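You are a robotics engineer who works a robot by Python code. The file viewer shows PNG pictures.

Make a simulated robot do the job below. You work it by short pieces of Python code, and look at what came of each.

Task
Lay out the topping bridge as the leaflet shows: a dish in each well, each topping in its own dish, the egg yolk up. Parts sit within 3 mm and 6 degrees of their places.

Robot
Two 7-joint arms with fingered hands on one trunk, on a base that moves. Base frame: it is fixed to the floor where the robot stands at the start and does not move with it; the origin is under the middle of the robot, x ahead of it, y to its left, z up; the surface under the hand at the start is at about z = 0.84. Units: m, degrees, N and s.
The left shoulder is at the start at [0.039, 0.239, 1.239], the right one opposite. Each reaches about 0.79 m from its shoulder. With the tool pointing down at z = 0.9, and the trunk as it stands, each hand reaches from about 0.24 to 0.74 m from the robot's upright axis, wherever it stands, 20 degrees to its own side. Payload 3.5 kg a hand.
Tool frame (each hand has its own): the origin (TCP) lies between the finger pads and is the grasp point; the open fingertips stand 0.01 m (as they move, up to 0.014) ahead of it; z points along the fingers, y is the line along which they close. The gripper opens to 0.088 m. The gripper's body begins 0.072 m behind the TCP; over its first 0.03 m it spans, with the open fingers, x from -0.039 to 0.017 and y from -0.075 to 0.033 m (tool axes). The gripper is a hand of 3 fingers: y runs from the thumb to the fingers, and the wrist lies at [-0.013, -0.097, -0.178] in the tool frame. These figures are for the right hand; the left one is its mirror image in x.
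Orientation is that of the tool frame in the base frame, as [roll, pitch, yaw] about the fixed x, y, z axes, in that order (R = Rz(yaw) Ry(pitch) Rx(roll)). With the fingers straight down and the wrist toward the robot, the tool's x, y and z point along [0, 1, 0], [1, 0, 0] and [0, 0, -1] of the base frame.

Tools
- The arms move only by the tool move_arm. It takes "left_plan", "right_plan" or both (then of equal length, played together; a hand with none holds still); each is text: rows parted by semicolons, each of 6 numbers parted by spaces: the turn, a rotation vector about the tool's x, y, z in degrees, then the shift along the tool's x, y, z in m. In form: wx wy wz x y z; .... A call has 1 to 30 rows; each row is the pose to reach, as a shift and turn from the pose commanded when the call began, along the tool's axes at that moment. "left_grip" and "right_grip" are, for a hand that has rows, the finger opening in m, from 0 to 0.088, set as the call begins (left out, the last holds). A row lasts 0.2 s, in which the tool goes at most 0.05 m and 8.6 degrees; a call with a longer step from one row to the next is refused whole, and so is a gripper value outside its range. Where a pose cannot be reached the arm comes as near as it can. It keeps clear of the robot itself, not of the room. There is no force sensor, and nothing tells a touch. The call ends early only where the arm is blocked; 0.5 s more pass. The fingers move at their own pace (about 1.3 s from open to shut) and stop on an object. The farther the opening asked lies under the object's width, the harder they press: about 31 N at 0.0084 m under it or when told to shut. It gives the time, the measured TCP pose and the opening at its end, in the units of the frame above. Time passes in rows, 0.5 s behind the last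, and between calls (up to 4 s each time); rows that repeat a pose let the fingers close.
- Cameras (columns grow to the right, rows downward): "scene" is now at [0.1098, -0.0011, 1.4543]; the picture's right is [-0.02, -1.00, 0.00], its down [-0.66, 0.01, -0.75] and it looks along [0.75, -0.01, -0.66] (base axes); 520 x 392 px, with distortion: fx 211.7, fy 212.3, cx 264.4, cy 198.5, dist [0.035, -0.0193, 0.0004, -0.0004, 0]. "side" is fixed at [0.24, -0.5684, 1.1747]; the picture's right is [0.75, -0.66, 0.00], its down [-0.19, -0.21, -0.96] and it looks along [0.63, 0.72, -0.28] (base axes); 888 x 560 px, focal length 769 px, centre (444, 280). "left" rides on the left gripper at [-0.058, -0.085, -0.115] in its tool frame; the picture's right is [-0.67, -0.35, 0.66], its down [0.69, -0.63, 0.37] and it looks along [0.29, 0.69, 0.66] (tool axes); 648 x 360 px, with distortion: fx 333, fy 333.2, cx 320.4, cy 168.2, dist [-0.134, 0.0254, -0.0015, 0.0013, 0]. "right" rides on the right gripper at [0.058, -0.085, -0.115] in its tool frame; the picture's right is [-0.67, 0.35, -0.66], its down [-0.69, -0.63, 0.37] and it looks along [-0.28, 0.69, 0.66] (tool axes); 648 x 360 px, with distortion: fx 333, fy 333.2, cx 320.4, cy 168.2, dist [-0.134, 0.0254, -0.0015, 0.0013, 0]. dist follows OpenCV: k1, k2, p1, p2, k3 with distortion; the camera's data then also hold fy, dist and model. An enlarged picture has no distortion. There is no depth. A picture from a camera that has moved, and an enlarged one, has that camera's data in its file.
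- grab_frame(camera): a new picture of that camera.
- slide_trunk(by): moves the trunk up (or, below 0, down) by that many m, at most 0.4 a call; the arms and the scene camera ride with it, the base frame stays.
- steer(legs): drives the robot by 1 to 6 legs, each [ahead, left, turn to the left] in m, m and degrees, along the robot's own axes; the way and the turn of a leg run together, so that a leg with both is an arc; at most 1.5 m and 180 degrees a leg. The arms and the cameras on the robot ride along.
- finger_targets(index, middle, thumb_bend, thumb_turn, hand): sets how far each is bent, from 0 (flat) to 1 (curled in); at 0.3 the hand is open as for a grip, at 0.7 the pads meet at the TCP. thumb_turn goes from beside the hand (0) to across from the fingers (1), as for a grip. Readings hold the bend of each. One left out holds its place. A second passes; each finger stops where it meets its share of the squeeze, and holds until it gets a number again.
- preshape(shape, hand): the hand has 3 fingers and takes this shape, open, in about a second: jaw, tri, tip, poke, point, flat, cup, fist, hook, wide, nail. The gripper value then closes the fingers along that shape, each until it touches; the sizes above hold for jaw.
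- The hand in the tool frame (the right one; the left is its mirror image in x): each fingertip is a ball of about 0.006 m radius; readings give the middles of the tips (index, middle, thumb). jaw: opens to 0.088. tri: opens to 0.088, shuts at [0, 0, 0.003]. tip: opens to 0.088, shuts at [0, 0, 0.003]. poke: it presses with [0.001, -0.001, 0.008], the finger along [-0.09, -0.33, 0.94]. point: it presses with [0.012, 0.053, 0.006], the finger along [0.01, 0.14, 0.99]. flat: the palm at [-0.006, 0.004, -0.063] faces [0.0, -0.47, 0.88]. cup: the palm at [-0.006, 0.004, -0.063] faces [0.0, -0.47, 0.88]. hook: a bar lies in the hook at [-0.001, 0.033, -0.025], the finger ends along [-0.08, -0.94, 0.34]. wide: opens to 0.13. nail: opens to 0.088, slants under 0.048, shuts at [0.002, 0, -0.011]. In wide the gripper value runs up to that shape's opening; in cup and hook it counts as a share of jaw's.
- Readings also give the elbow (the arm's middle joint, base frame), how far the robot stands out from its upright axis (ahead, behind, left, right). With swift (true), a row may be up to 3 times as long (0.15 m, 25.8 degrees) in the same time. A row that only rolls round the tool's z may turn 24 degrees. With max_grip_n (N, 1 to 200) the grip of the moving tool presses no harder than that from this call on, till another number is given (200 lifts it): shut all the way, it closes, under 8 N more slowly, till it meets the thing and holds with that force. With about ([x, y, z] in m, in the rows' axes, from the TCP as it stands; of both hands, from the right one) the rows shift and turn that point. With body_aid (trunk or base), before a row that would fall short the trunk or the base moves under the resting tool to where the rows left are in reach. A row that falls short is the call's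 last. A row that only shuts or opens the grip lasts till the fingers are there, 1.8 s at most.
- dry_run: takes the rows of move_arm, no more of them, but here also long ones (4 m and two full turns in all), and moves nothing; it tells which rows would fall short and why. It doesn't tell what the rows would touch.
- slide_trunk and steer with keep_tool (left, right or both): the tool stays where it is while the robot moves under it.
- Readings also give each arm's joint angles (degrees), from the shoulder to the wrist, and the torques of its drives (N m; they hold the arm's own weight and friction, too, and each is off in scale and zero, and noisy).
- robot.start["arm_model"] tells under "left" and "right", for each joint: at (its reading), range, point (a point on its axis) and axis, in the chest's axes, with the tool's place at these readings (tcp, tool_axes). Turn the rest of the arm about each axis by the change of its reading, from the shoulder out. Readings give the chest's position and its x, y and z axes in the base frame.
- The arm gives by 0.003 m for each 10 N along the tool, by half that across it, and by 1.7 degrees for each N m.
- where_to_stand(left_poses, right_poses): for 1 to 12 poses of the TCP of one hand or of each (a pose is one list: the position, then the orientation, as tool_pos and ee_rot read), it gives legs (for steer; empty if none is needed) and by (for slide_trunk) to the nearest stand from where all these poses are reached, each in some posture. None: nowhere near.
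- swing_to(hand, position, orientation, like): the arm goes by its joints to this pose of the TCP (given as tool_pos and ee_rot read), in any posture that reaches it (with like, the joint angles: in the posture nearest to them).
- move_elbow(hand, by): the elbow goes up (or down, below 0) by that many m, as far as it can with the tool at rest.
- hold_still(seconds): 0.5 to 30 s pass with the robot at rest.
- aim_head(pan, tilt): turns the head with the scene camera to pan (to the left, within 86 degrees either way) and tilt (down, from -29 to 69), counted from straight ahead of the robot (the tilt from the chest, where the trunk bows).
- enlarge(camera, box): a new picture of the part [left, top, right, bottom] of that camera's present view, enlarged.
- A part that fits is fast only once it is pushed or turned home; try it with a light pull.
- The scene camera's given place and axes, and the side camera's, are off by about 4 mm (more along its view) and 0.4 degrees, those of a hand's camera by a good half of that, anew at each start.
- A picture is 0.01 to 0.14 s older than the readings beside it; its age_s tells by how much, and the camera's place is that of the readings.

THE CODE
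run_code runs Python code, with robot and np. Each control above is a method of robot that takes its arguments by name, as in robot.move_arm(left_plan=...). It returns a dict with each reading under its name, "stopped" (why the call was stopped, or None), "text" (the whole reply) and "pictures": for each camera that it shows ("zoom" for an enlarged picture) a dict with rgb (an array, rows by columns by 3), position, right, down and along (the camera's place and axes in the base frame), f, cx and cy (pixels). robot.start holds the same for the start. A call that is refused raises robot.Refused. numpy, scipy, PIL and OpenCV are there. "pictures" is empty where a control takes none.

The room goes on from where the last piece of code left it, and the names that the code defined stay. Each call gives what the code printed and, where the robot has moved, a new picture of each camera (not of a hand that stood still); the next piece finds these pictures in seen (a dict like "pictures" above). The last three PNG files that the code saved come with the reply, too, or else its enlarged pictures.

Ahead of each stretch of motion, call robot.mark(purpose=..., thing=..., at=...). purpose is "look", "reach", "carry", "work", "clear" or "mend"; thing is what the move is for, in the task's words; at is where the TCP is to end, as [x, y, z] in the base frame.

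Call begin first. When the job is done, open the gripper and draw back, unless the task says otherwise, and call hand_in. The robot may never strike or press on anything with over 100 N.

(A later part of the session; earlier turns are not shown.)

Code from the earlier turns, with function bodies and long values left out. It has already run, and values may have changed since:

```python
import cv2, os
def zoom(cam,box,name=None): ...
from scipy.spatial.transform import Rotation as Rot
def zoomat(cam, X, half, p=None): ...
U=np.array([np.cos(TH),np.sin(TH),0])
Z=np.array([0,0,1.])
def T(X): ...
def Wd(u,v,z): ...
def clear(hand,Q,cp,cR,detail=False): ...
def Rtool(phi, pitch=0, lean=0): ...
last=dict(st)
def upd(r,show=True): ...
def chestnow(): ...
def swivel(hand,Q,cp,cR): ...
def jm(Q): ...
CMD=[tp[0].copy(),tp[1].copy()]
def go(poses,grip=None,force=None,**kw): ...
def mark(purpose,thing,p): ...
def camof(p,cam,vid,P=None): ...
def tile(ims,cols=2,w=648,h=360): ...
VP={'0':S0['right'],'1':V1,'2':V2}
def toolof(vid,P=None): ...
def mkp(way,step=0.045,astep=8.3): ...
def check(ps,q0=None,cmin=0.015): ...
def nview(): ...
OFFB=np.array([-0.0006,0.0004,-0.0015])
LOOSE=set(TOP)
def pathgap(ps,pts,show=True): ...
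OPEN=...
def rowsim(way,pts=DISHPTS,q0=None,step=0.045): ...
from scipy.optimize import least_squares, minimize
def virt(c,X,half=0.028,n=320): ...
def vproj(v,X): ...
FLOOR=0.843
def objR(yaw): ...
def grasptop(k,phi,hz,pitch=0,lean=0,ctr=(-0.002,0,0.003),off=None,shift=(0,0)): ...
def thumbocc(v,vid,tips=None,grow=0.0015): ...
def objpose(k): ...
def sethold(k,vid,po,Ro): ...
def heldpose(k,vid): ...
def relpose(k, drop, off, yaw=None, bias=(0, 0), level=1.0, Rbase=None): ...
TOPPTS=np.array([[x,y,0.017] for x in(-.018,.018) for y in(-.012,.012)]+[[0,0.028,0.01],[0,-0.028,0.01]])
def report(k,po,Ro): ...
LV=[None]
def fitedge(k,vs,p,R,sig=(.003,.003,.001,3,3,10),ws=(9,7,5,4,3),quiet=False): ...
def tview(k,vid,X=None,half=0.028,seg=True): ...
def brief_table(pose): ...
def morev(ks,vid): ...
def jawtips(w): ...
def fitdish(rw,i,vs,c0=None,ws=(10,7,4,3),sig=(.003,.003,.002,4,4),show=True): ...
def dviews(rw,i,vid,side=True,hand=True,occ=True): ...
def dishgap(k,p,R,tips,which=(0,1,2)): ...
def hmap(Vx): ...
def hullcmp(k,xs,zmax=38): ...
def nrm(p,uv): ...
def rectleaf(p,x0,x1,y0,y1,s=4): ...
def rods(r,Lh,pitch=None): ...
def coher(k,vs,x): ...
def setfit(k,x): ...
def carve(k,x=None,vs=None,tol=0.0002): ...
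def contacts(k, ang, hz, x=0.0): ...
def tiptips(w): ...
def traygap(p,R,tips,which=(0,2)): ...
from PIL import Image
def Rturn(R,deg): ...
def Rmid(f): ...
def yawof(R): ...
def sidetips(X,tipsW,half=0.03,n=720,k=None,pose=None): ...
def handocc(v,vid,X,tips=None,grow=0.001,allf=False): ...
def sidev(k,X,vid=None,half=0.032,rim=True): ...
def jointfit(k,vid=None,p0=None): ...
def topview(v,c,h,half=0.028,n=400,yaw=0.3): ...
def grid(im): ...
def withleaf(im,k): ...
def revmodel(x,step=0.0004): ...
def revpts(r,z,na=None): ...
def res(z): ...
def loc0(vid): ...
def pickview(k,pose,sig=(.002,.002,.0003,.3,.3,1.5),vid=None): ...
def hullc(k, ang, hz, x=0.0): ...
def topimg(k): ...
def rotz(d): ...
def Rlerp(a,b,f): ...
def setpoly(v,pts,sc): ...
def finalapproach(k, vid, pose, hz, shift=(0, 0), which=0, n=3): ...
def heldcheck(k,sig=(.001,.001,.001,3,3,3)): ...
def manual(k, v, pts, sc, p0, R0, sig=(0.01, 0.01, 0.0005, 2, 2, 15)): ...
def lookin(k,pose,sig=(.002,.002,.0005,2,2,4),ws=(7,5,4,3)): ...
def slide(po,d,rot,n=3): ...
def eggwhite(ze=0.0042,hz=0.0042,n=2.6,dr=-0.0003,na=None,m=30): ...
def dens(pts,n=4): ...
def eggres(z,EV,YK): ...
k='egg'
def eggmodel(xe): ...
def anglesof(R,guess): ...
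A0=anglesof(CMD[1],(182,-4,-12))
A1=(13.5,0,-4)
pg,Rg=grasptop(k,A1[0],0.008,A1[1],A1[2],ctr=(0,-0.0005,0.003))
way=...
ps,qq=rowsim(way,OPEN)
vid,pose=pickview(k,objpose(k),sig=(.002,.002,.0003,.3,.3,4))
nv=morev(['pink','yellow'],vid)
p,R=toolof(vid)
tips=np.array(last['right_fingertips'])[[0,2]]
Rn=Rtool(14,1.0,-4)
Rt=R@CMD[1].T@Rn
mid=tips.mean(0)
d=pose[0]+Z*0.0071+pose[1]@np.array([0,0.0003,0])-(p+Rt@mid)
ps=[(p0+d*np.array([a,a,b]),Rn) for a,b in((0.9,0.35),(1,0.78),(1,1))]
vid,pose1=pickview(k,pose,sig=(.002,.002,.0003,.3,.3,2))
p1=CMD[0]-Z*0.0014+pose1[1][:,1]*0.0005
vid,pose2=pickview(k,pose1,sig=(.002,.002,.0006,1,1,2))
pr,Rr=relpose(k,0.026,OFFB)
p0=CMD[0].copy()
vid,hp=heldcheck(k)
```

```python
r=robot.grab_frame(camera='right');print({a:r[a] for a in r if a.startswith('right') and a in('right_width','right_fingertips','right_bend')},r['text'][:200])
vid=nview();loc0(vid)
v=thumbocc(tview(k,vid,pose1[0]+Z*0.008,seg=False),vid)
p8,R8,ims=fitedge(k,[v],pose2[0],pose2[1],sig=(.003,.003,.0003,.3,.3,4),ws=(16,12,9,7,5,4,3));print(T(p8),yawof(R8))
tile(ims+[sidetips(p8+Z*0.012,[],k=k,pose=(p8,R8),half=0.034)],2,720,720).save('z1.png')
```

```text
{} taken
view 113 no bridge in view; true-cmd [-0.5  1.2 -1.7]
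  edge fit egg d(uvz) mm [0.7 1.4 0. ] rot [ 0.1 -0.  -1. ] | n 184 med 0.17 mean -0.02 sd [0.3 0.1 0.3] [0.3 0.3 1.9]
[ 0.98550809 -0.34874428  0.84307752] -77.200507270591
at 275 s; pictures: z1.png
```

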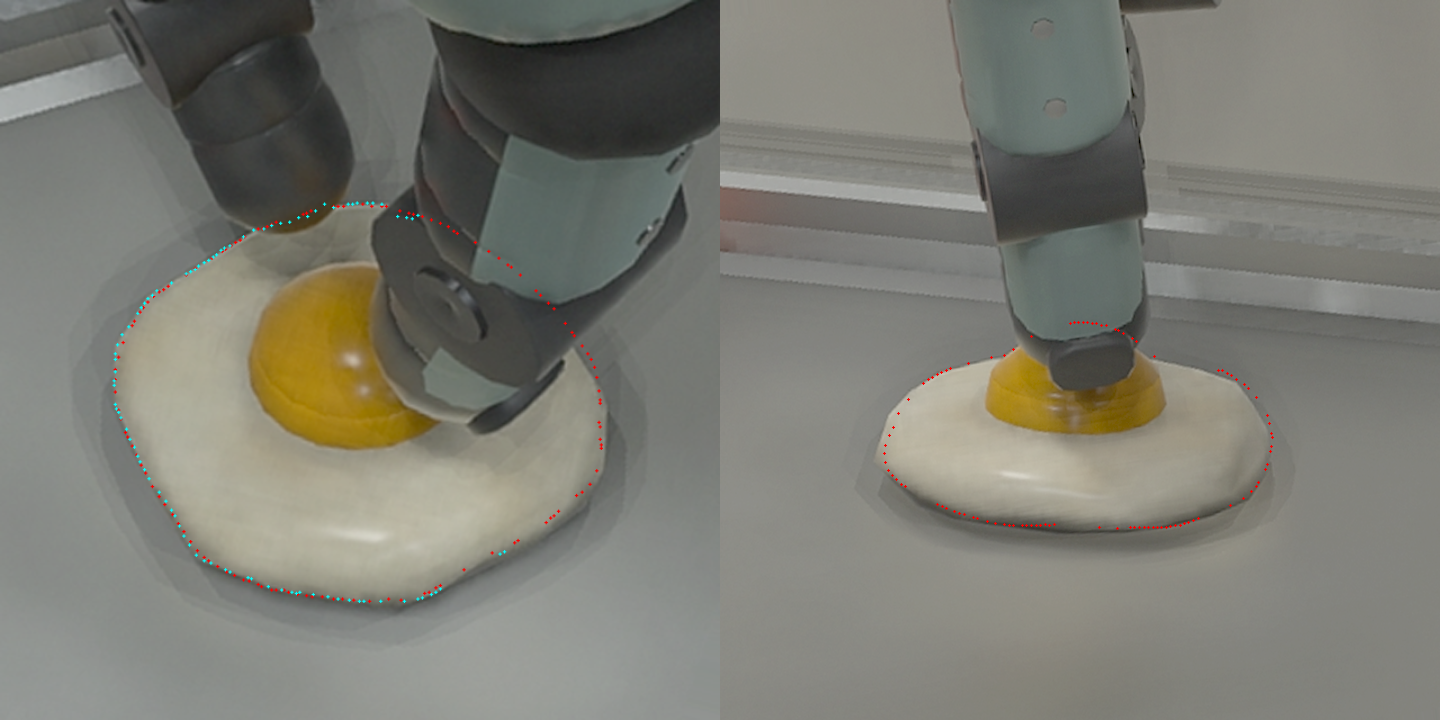

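```python
mark('mend','egg',CMD[0])
r=robot.preshape(shape='nail',hand='right');upd(r)
print(last['right_fingertips'],last['right_width'],last['right_bend'])
go([tuple(CMD)],grip=0.046,force=5)
vid=nview();loc0(vid);p,R=toolof(vid);tips=np.array(last['right_fingertips'])[[0,2]];print(((p+tips@R.T-p8)@R8*1e3).round(1),last['right_bend'])
X=p8+Z*0.025
vv=virt(camof(zoomat('right',X,0.06,VP[vid]),'right',vid),X,0.05,900);im=np.clip(255*(vv['rgb']/255.)**0.55,0,255).astype(np.uint8).copy()
for t in p+tips@R.T:
    q=vproj(vv,t[None])[0];cv2.circle(im,(int(q[0]),int(q[1])),int(0.006*vv['f']/np.linalg.norm(t-vv['position'])),(0,255,255),1)
tile([im,sidetips(X,p+tips@R.T,half=0.04,n=900)],2,900,900).save('z1.png')
```

```text
t 276.2 stop None | TCP(uvz) [ 0.9835 -0.3497  0.8698] phi 14.0 zax [ 0.029 -0.065 -0.997] w 0.0781 | q [-46.0, 27.7, 81.7, 56.9, 82.7, -60.2, -16.5] elb [ 0.613 -0.293  1.082] chest z 1.2392
[[0.0, 0.0471, 0.0032], [-0.0063, -0.0035, -0.0399], [0.0001, -0.0475, 0.0019]] 0.0781 [0.32, 0.93, 0.35, 0.98]
t 278.4 stop None | TCP(uvz) [ 0.9835 -0.3497  0.8697] phi 14.0 zax [ 0.027 -0.065 -0.998] w 0.0437 | q [-46.0, 27.7, 81.7, 56.9, 82.7, -60.2, -16.5] elb [ 0.613 -0.293  1.082] chest z 1.2392
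EXTRA {"right joints allow a turn about the tool's z of": [120.0, -30.0]}
   err mm [-1.8  0.4 -1. ] deg [ 0.4   0.   -0.07] swivel -34 leaf 0.170 tips [[-0.0001, 0.0281, -0.0112], [-0.0076, -0.0029, -0.04], [0.0003, -0.0285, -0.0105]]
view 114 no bridge in view; true-cmd [-0.5  1.2 -1.7]
[[ -1.5  27.6  37.1]
 [ -0.6 -29.   36.3]] [0.57, 0.93, 0.38, 1.0]
at 278 s; pictures: scene, right, side, z1.png
```

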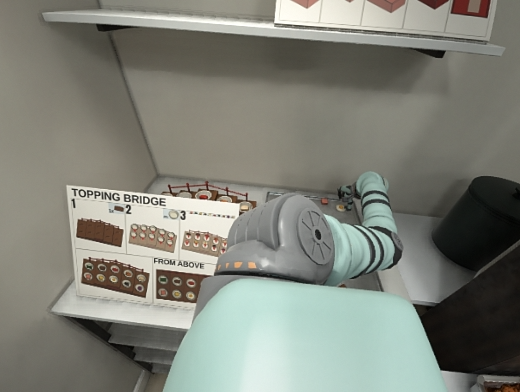

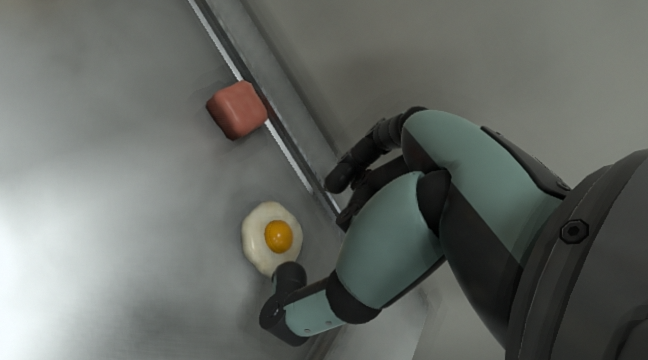

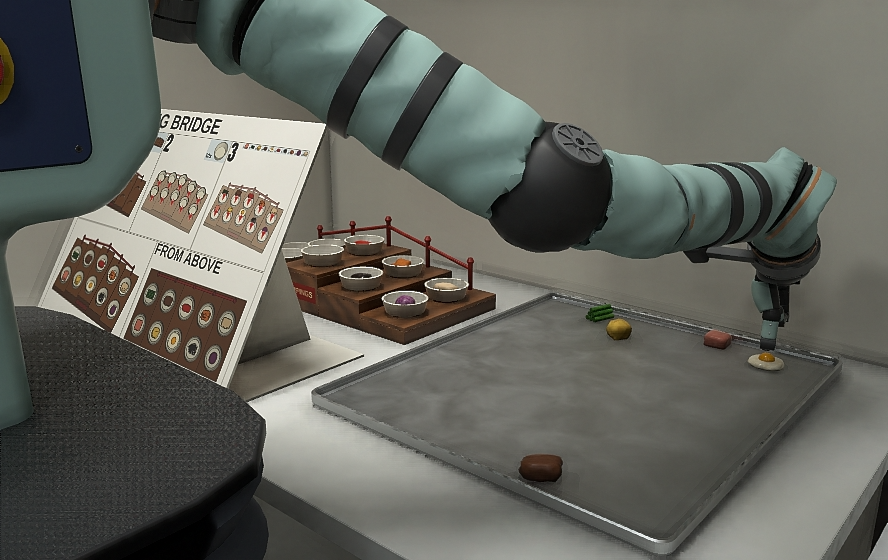

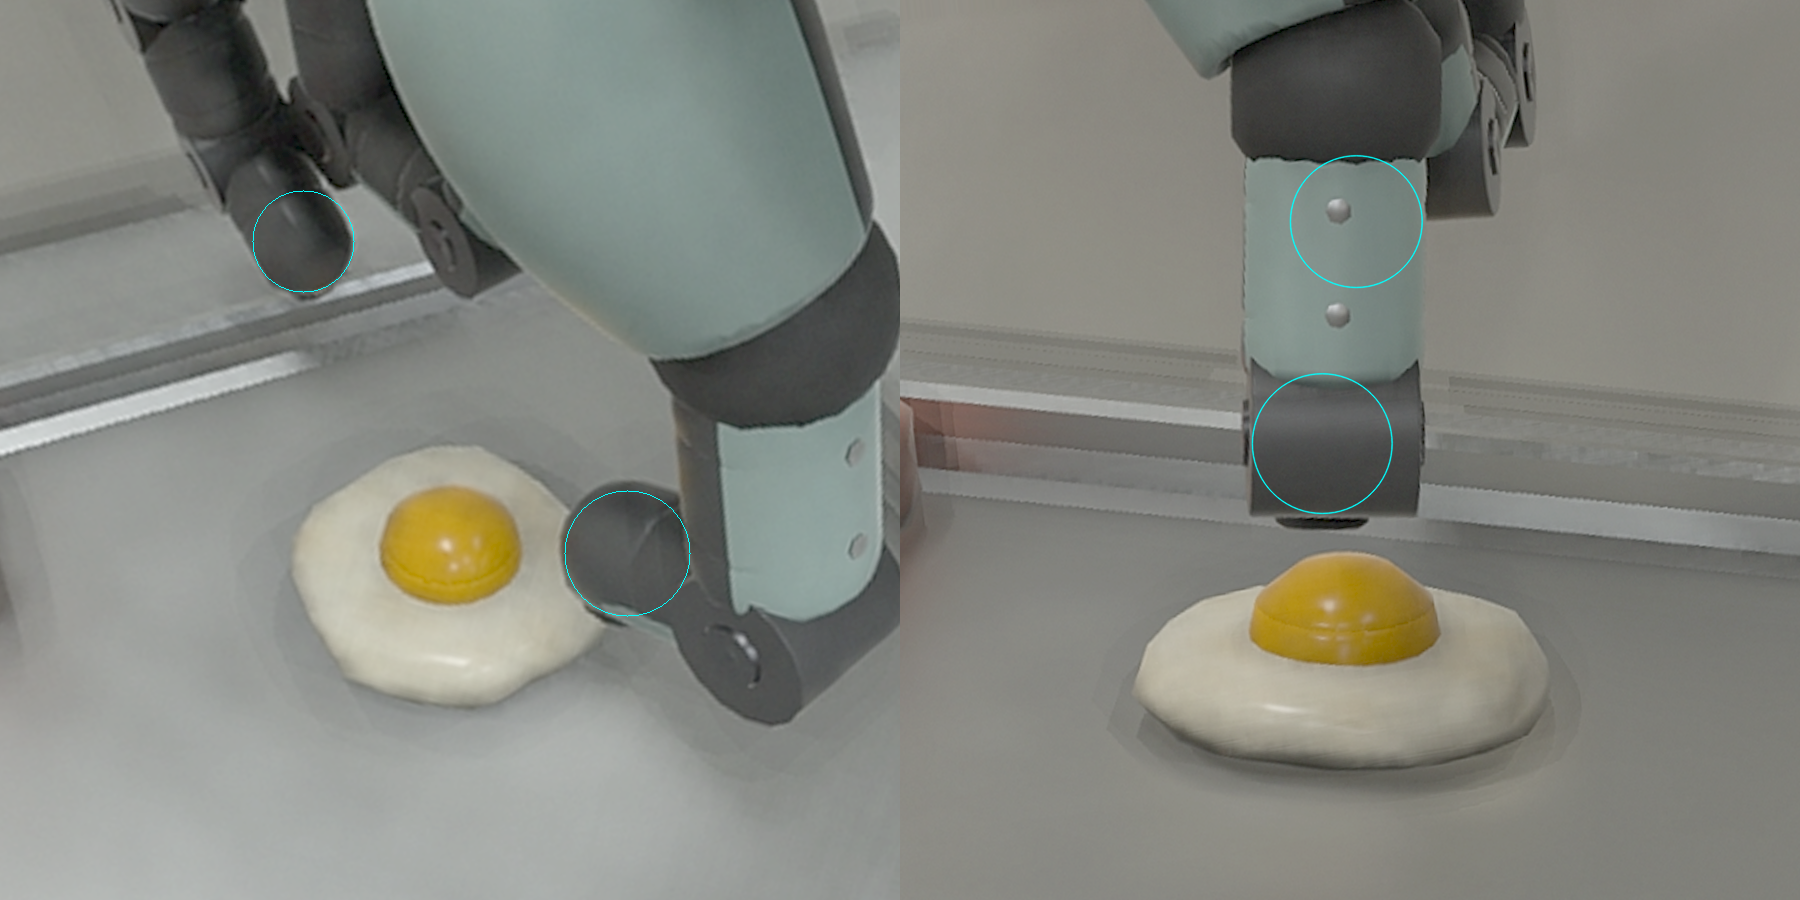

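```python
def onplane(v,px,x):
    ray=v['along']+v['right']*(px[0]-v['cx'])/v['f']+v['down']*(px[1]-v['cy'])/v['f'];o=R.T@(v['position']-p);d=R.T@ray;return (o+d*(x-o[0])/d[0])*1e3
print('thumb knuckle',onplane(vv,(728,657),0.008).round(1),'bottom',onplane(vv,(772,722),0.0075).round(1),'nail',onplane(vv,(605,622),0.003).round(1))
print('index knuckle',onplane(vv,(203,166),0.008).round(1),onplane(vv,(222,210),0.0075).round(1),'nail',onplane(vv,(303,298),0.0).round(1))
print('middle knuckle',onplane(vv,(443,247),-0.001).round(1))
print(tips*1e3)
z=zoom('right',[230,110,410,230]);z2=zoom('right',[220,240,400,360])
tile([np.clip(255*(a['rgb']/255.)**0.5,0,255).astype(np.uint8) for a in(z,z2)],2,900,600).save('z1.png')
```

```text
thumb knuckle [  8.  -48.  -23.9] bottom [  7.5 -52.9 -20.1] nail [  3.  -28.9  -2. ]
index knuckle [  8.   33.1 -23. ] [  7.5  31.7 -17.5] nail [ 0.  30.6 -0.6]
middle knuckle [ -1.    0.9 -27.9]
[[ -0.1  28.1 -11.2]
 [  0.3 -28.5 -10.5]]
at 278 s; pictures: z1.png
```

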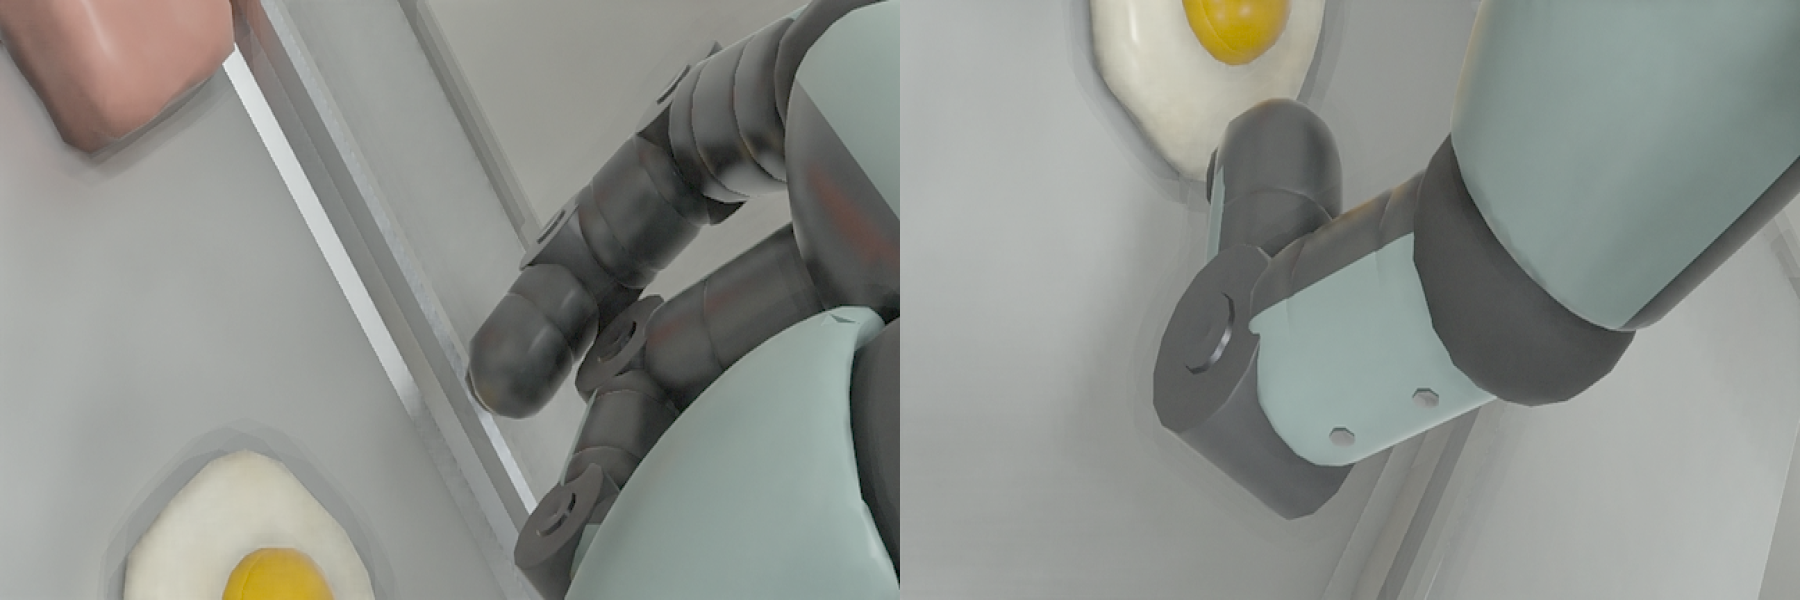

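```python
def thumbocc(v,vid,tips=None,grow=0.0015):
    tips=np.array(last['right_fingertips']) if tips is None else tips;p,R=toolof(vid);t=tips[2];n=v['rgb'].shape[0];u=np.zeros((n,n),np.uint8)
    if t[2]<-0.006: chain=[(t,0.0064),(t+[0,-0.003,0.003],0.0055),(t+[0,-0.019,-0.0125],0.0098),(t+[0,-0.017,-0.033],0.011),(np.array([-0.001,-0.035,-0.075]),0.017)]
    else: chain=[(t,0.0062),(t+[0,-0.0045,0.002],0.006),(t+[0,-0.008,-0.0145],0.0098),(np.array([0,0.55*t[1]-0.022,-0.028]),0.009),(np.array([0,0.4*t[1]-0.0265,-0.043]),0.0115),(np.array([-0.001,-0.03,-0.075]),0.017)]
    for (a,ra),(b,rb) in zip(chain[:-1],chain[1:]):
        for f in np.linspace(0,1,7):
            X=p+R@(a+(b-a)*f);d=(X-v['position'])@v['along'];c=vproj(v,X);cv2.circle(u,tuple(np.round(c).astype(int)),int((ra+(rb-ra)*f+grow)/d*v['f']),1,-1)
    v['u']=u>0;return v
pose=(np.r_[p8[:2],FLOOR],objR(-76.5))
Rn=Rtool(14,0.2,-2);Rt=R@CMD[1].T@Rn;mid=tips.mean(0)
d=pose[0]+Z*0.0078+pose[1]@np.array([0,0.0003,0])-(p+Rt@mid);print(T(d)*1e3,((p+d+tips@Rt.T-pose[0])@pose[1]*1e3).round(1))
p0=CMD[0].copy();mark('mend','egg',p0+d)
ps=[(p0+d*np.array([a,a,b]),Rn) for a,b in((0.9,0.3),(1,0.65),(1,0.9),(1,1))];assert check(ps,cmin=0.008);go(ps)
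vid,pose1=pickview(k,pose,sig=(.002,.002,.0003,.3,.3,2))
```

```text
[  1.2868915   -0.17388541 -28.97631831] [[ -0.1  28.6   8.1]
 [  0.1 -28.    7.5]]
4 rows; pred q [-43.  30.  82.  48.  85. -58. -23.] sw -36 jm 21 {'back': 0.027, 'table': -0.003} every row is in reach
t 279.6 stop None | TCP(uvz) [ 0.9875 -0.3508  0.8405] phi 13.9 zax [ 0.009 -0.03  -1.   ] w 0.0454 | q [-43.0, 30.6, 82.3, 47.1, 85.5, -58.5, -24.1] elb [ 0.629 -0.281  1.084] chest z 1.2394
EXTRA {"right joints allow a turn about the tool's z of": [110.0, -20.0]}
   err mm [ 0.9 -0.6 -1.2] deg [0.1  0.2  0.09] swivel -36 leaf 0.165 tips [[0.0002, 0.0292, -0.011], [-0.0076, -0.0032, -0.0391], [-0.0008, -0.0297, -0.0108]]
view 115 no bridge in view; true-cmd [ 0.   1.6 -1.6]
  edge fit egg d(uvz) mm [-0.5  0.4 -0. ] rot [ 0.1 -0.   0.1] | n 216 med 0.15 mean 0.02 sd [0.3 0.1 0.3] [0.3 0.3 1.5]
tips in object frame [[-0.0, 30.7, 8.1], [1.3, -28.2, 7.9]] object in tool frame [  0.2  -1.5 -14.9]
at 280 s; pictures: scene, right, side, z1.png
```

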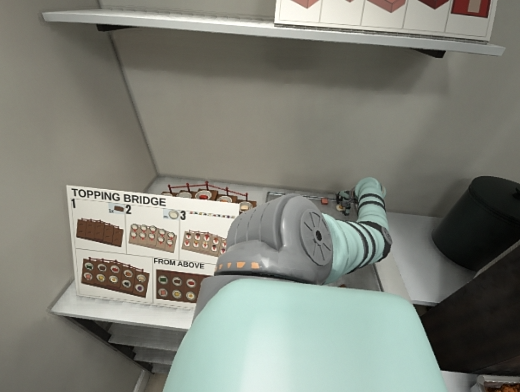

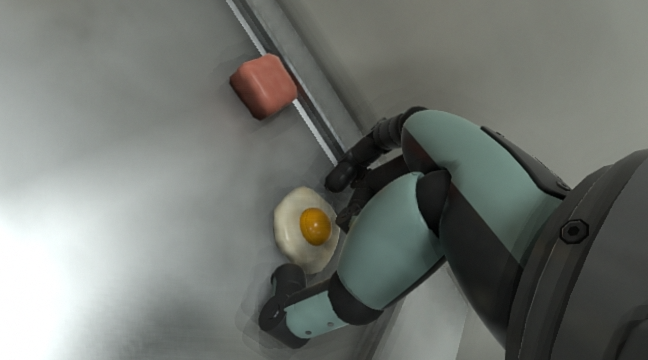

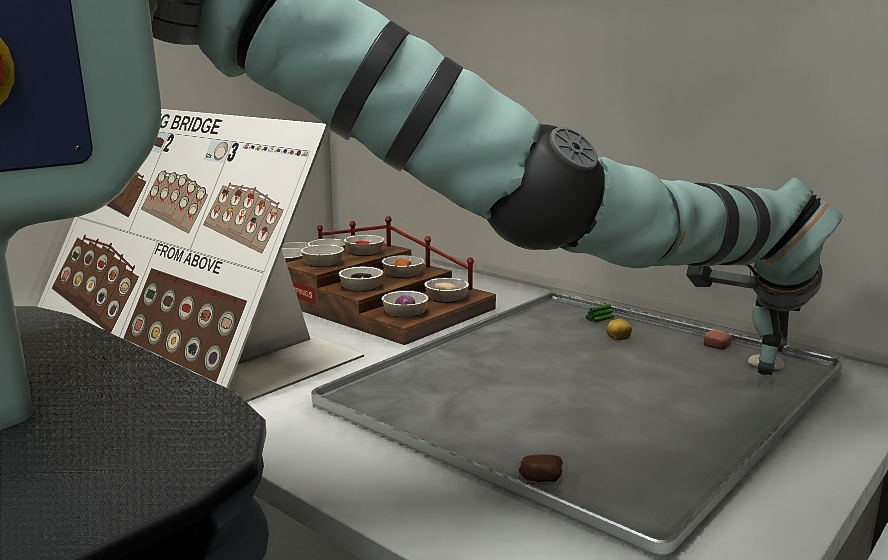

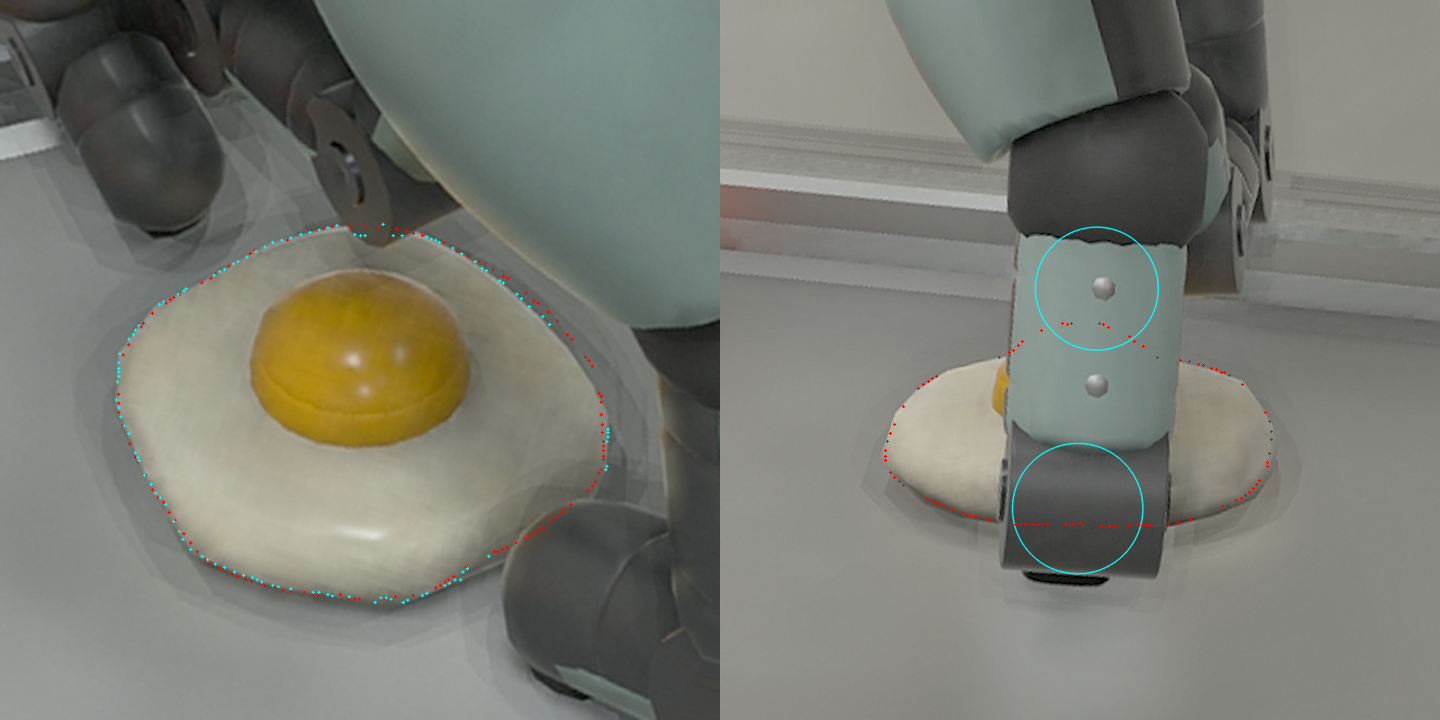

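```python
p1=CMD[0]-Z*0.0012+pose1[1]@np.array([-0.0005,-0.0008,0]);go([(p1,CMD[1])]);go([tuple(CMD)],grip=0.0,force=5)
vid,pose2=pickview(k,pose1,sig=(.002,.002,.0006,1,1,2));sethold(k,vid,*pose2);Image.open('z1.png').save('z2.png')
pr,Rr=relpose(k,0.026,OFFB);mark('carry','egg',pr)
p0=CMD[0].copy();w0=last['right_width']
go([(p0+Z*0.003,CMD[1]),(p0+Z*0.009,CMD[1]),(p0+Z*0.016,CMD[1])])
vid,hp=heldcheck(k,sig=(.002,.002,.002,4,4,3))
```

```text
t 280.6 stop None | TCP(uvz) [ 0.9861 -0.3497  0.8412] phi 14.0 zax [ 0.009 -0.036 -0.999] w 0.0456 | q [-43.0, 30.3, 82.3, 47.3, 85.4, -58.4, -24.1] elb [ 0.631 -0.284  1.081] chest z 1.2394
EXTRA {"right joints allow a turn about the tool's z of": [110.0, -20.0]}
   err mm [0.4 0.2 0.7] deg [ 0.2  -0.1  -0.01] swivel -36 leaf 0.166 tips [[0.0002, 0.0292, -0.011], [-0.0076, -0.0032, -0.0391], [-0.0008, -0.0297, -0.0108]]
t 281.3 stop None | TCP(uvz) [ 0.986  -0.3497  0.8407] phi 14.0 zax [ 0.01  -0.032 -0.999] w 0.0368 | q [-43.0, 30.3, 82.3, 47.3, 85.4, -58.3, -24.2] elb [ 0.631 -0.284  1.081] chest z 1.2394
EXTRA {"right joints allow a turn about the tool's z of": [110.0, -20.0]}
   err mm [0.3 0.2 0.2] deg [ 0.1   0.1  -0.01] swivel -36 leaf 0.166 tips [[0.001, 0.0218, -0.0111], [-0.0076, -0.0032, -0.0391], [0.0015, -0.0241, -0.0124]]
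view 116 no bridge in view; true-cmd [-0.1  0.6 -2. ]
  edge fit egg d(uvz) mm [-0.2 -0.5 -0.2] rot [ 0.6  0.1 -0.7] | n 174 med 0.10 mean 0.01 sd [0.5 0.1 0.5] [0.8 0.6 1.6]
tips in object frame [[-1.2, 22.4, 6.7], [-0.8, -23.6, 8.0]] object in tool frame [  0.2  -0.5 -16.4]
in hand: base centre [ 0.6 -0.6 -4.4] a-axis angle -91.1 up [-0.046  0.    -0.999]
t 282.4 stop None | TCP(uvz) [ 0.9843 -0.348   0.8569] phi 13.9 zax [ 0.008 -0.034 -0.999] w 0.0297 | q [-44.6, 29.4, 81.9, 51.4, 85.3, -60.1, -20.1] elb [ 0.624 -0.285  1.083] chest z 1.2394
EXTRA {"right joints allow a turn about the tool's z of": [120.0, -20.0]}
   err mm [-1.4  2.   0.4] deg [ 0.2  -0.    0.09] swivel -35 leaf 0.168 tips [[0.0012, 0.0199, -0.0099], [-0.0084, -0.0026, -0.0459], [0.001, -0.0226, -0.0102]]
view 117 no bridge in view; true-cmd [-1.   0.7 -2.5]
  edge fit egg d(uvz) mm [-2.3 -0.1 -0.7] rot [-10.9  -2.3  -0.8] | n 162 med 0.17 mean -0.03 sd [1.2 0.3 1.4] [1.7 1.3 1.9]
tips in object frame [[-1.4, 22.7, 6.5], [0.2, -19.8, 6.4]]
at 282 s; pictures: scene, right, side, z2.png, z1.png
```

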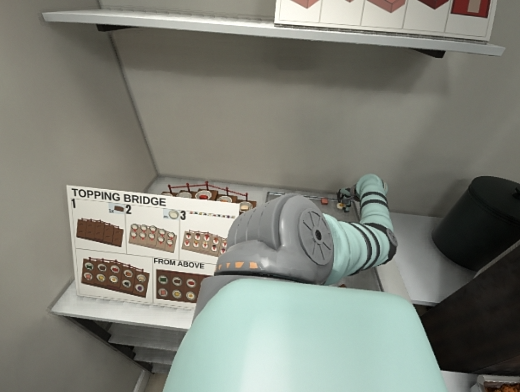

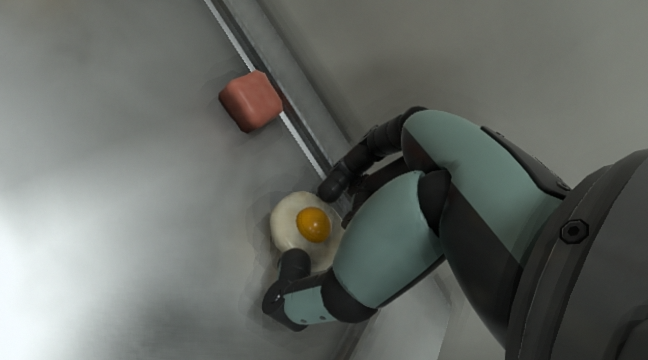

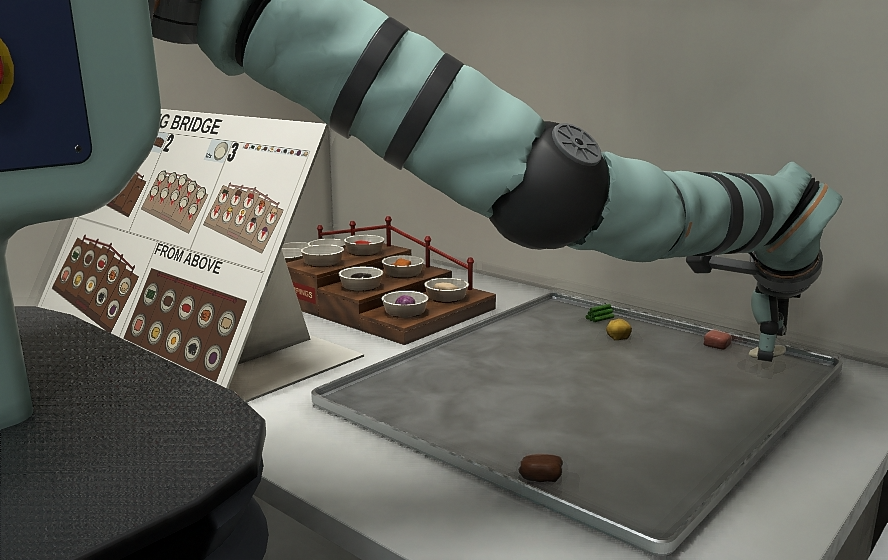

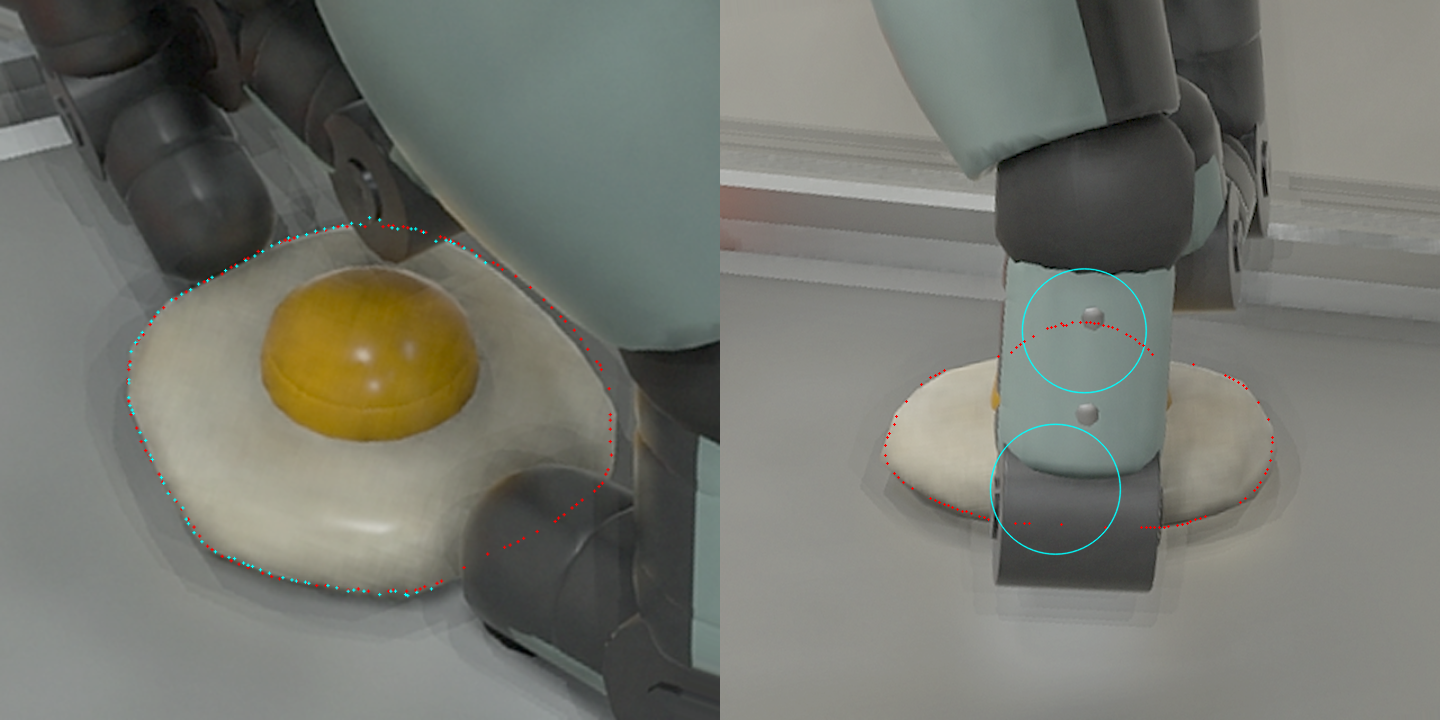

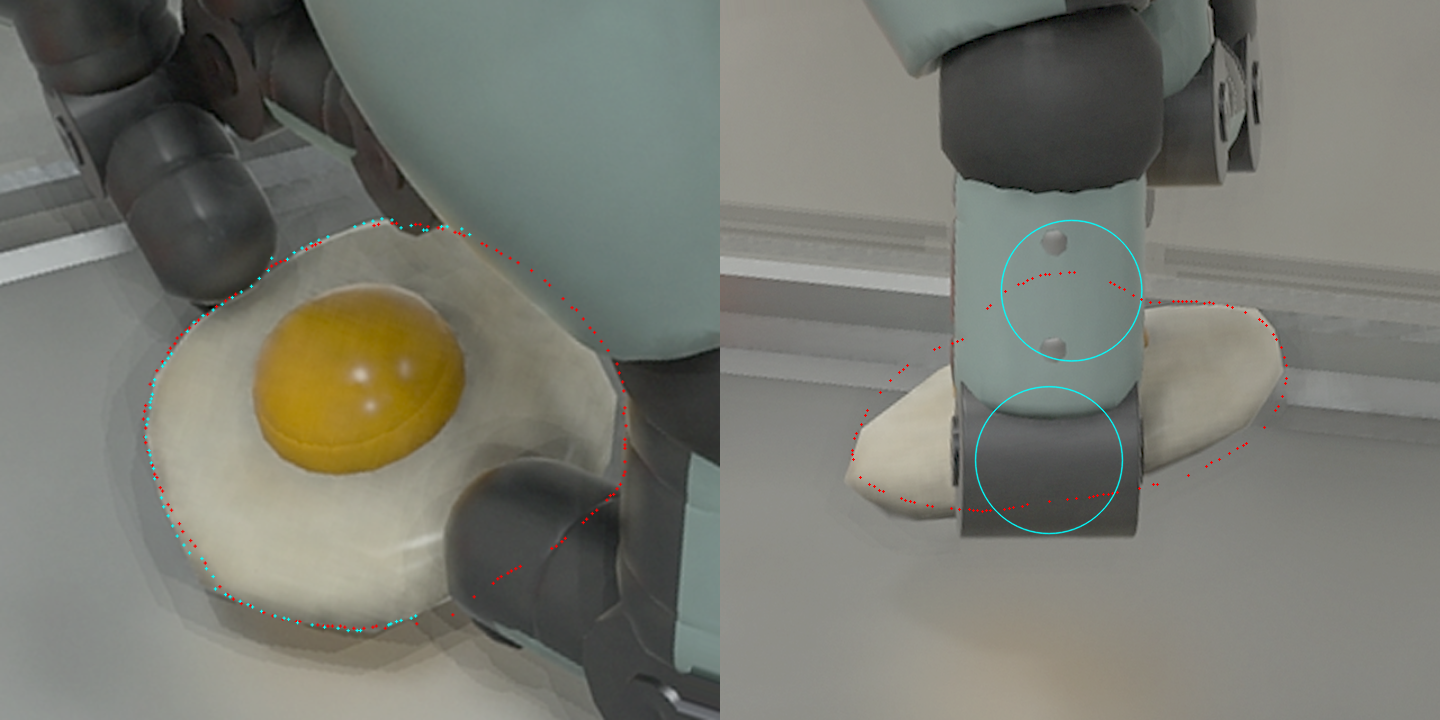

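```python
def twofit(k,pose,sig=(.002,.002,.002,5,5,3),ws=(12,9,7,5,4,3),rim=False,sbox=None):
    vid=nview();ob=loc0(vid);X=pose[0]+Z*0.006
    v=thumbocc(tview(k,vid,X,seg=False,half=0.03),vid);p,R=toolof(vid)
    # the thumb's base and the tucked finger hide the far right part
    n=v['rgb'].shape[0];u=v['u'].astype(np.uint8)
    for t,r_ in(((-0.009,0.008,-0.024),0.0095),((-0.003,-0.025,-0.06),0.019)):
        Y=p+R@np.array(t);cv2.circle(u,tuple(np.round(vproj(v,Y)).astype(int)),int(r_/((Y-v['position'])@v['along'])*v['f']),1,-1)
    v['u']=u>0
    vs=sidev(k,X,None,half=0.03,rim=rim);u=vs.get('u',np.zeros((n,n),bool)).astype(np.uint8);tp=np.array(last['right_fingertips'])
    for t in tp[[0,2]]:
        s=np.sign(t[1])
        if ((p+R@t)-X)@vs['along']>0.008: continue
        ch=[(t,0.007),(t+[0,s*0.019,-0.012],0.0105),(t+[0,s*0.017,-0.04],0.0115)]
        for (a,ra),(b,rb) in zip(ch[:-1],ch[1:]):
            for f in np.linspace(0,1,7):
                Y=p+R@(a+(b-a)*f);cv2.circle(u,tuple(np.round(vproj(vs,Y)).astype(int)),int((ra+(rb-ra)*f)/((Y-vs['position'])@vs['along'])*vs['f']),1,-1)
    vs['u']=u>0
    po,Ro,ims=fitedge(k,[v,vs],*pose,sig=sig,ws=ws);print('tips in object frame',((p+tp[[0,2]]@R.T-po)@Ro*1e3).round(1).tolist(),'up',T(Ro[:,2]).round(3),'yaw %.1f'%yawof(Ro))
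    tile(ims,2,800,800).save('z1.png');LV[0]=v;return vid,(po,Ro)
c0=hp[0]+hp[1]@np.array([0,0,0.004]);Rg_=Rot.from_rotvec(-U*np.radians(5)).as_matrix()@hp[1]
vid,hp2=twofit(k,(c0-Rg_@np.array([0,0,0.004]),Rg_));sethold(k,vid,*hp2)
```

```text
view 118 no bridge in view; true-cmd [-1.   0.7 -2.5]
  edge fit egg d(uvz) mm [ 1.   0.4 -0.6] rot [ 0.2  0.5 -4.6] | n 234 med 0.11 mean -0.02 sd [0.3 0.1 0.2] [0.7 0.7 1.7]
tips in object frame [[-2.4, 21.4, 8.1], [2.2, -20.8, 5.9]] up [-0.007  0.262  0.965] yaw -82.2
in hand: base centre [-0.5 -2.1 -3.3] a-axis angle -96.1 up [ 0.222  0.057 -0.973]
at 282 s; pictures: z1.png
```

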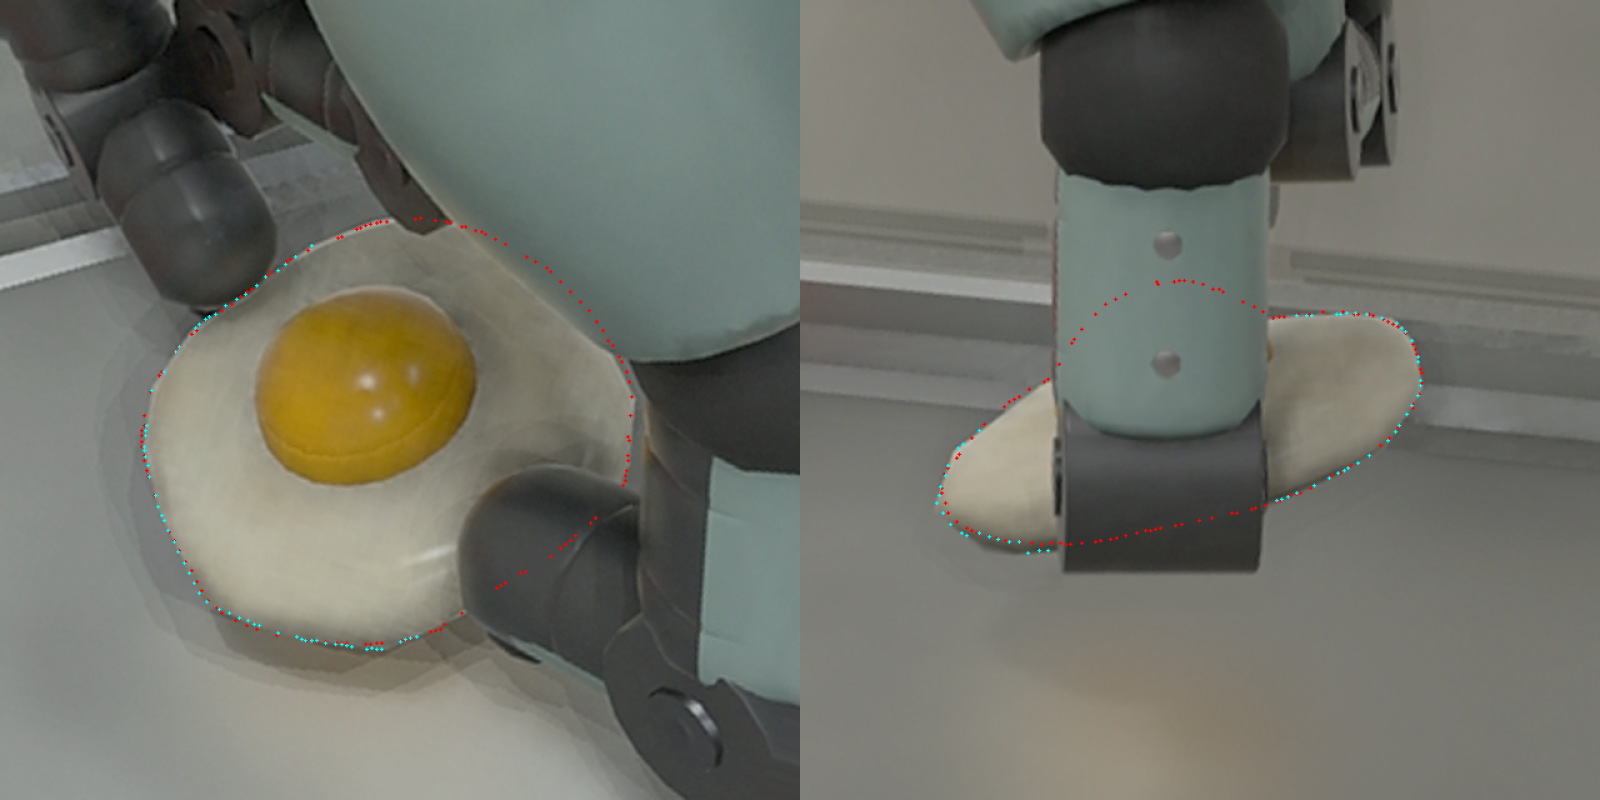

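```python
LOOSE.discard(k);cp,cR=chestnow()
pr,Rr=relpose(k,0.027,OFFB);A0=anglesof(CMD[1],(14,0,-2));A1=anglesof(Rr,(96,0,13));print(A0,A1,T(pr),brief_table((pr,Rr)))
way=[tuple(CMD),(Wd(0.972,-0.335,0.882),Rlerp(A0,A1,0.08)),(Wd(0.885,-0.16,0.905),Rlerp(A0,A1,0.42)),(Wd(0.83,0.03,0.935),Rlerp(A0,A1,0.76)),(Wd(0.817,0.16,0.947),Rlerp(A0,A1,0.97)),(pr,Rr)]
ps,qq=rowsim(way,TOPPTS,step=0.036);print((pathgap(ps,TOPPTS,False)*1e3).round(0),swivel('right',qq,cp,cR).round(0))
D=clear('right',qq,cp,cR,True);print({a:float(b.min().round(3)) for a,b in D.items()})
```

```text
(np.float64(13.999999989091618), np.float64(0.20000000083378094), np.float64(-1.9999999973129103)) (np.float64(96.25899510271738), np.float64(3.293387982473809), np.float64(12.820135135296853)) [0.8156985  0.19612766 0.92413643] -44:l61 j52 -35:l70 j48 -26:l79 j44 -14:l89 j39 -6:l96 j36 4:l99 j32 11:l99 j26 20:l99 j16 30:s97 j3 q4=88
19 rows q [-16.  47.  40.  88. 110. -90.  -9.] sw -38 leaf [172, 176, 179, 179, 179, 179, 179, 179, 174, 150, 128, 107, 91, 79, 76, 80, 86, 77, 68] {'back': 0.036} gap 0.009
[ 12.  26.  32.  35.  37.  39.  42.  47.  52.  57.  62.  34.  33.  29.  23.  24.   9.  -6. -16.] [-34. -33. -32. -32. -31. -31. -31. -31. -31. -31. -31. -32. -33. -33. -34. -35. -36. -37. -38.]
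{'leaf': 0.068, 'back': 0.036, 'left': 0.22, 'shelf': 0.215, 'table': 0.027, 'rtable': 0.188, 'pillar': 0.188}
at 282 s; pictures: none, as the robot has not moved
```

```python
way=[tuple(CMD),(Wd(0.972,-0.335,0.882),Rlerp(A0,A1,0.08)),(Wd(0.885,-0.16,0.905),Rlerp(A0,A1,0.42)),(Wd(0.83,0.03,0.935),Rlerp(A0,A1,0.76)),(Wd(0.817,0.165,0.946),Rlerp(A0,A1,0.97)),(pr+Z*0.008,Rr),(pr,Rr)]
ps=mkp(way,step=0.036);assert check(ps)
mark('carry','egg',pr);go(ps)
def heldpose_now(k):
    vid=nview();loc0(vid);return heldpose(k,vid)
vid,hp2=twofit(k,heldpose_now(k),sig=(.0015,.0015,.0015,4,4,3));sethold(k,vid,*hp2);report(k,*hp2)
out=fitdish('F',2,dviews('F',2,vid))
```

```text
19 rows; pred q [-16.  47.  40.  88. 110. -90.  -9.] sw -38 jm 18 {'back': 0.036, 'table': 0.027} every row is in reach
t 286.7 stop None | TCP(uvz) [0.8141 0.198  0.9253] phi 96.4 zax [-0.226  0.028 -0.974] w 0.0154 | q [-15.6, 46.7, 40.7, 88.6, 109.9, -92.1, -8.0] elb [ 0.707 -0.127  1.049] chest z 1.2373
EXTRA {"right joints allow a turn about the tool's z of": [120.0, -80.0]}
   err mm [-1.6  1.9  1.2] deg [ 0.2   0.01 -0.09] swivel -39 leaf 0.065 tips [[0.0016, 0.0122, -0.0096], [-0.0082, -0.0027, -0.0402], [0.0013, -0.0154, -0.0124]]
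view 119 [-1.2  0.1  0.2 -0.1  0.4  0.5] n 362 med 0.26 inl 0.99 | true-cmd uvz [-1.9  1.9 -1.3] [ 0.29  0.07 -0.3 ] {'sB1': [-0.9, 0.3], 'sB2': [0.4, -1.1], 'sF0': [-0.9, -0.3], 'sF1': [0.2, -0.4], 'sF2': [0.3, -0.8], 'sF3': [-1.0, -1.2]}
view 120 [-1.1 -0.   0.1 -0.4 -0.3  0.6] n 370 med 0.18 inl 0.98 | true-cmd uvz [-1.9  2.  -0.7] [ 0.31  0.04 -0.28] {'sB1': [-1.0, 0.4], 'sB2': [0.6, -1.0], 'sF0': [-0.9, -0.3], 'sF1': [0.2, -0.3], 'sF2': [0.3, -0.7], 'sF3': [-1.0, -1.2]}
  edge fit egg d(uvz) mm [-0.6  1.1 -0.6] rot [-0.8 -4.5 -0.4] | n 180 med 0.33 mean -0.02 sd [0.4 0.6 0.3] [0.8 1.2 2.5]
tips in object frame [[-1.4, 12.7, 8.9], [2.6, -14.7, 9.3]] up [-0.078  0.018  0.997] yaw 0.3
in hand: base centre [-0.8 -1.3 -2.1] a-axis angle -96.3 up [ 0.295  0.08  -0.952]
>> egg off target (uvz mm) [-1.5  1.8 26.7] yaw 0.0 up [-0.078  0.018  0.997]
dish F 2 rim centre - seat (uvz mm) [ 0.1 -0.6  0.1] tilt deg [-0.3  0.1] n 249 med 0.08 sd [0.1 0.1 0.1] [0.2 0.2]
at 287 s; pictures: scene, right, side, z1.png
```

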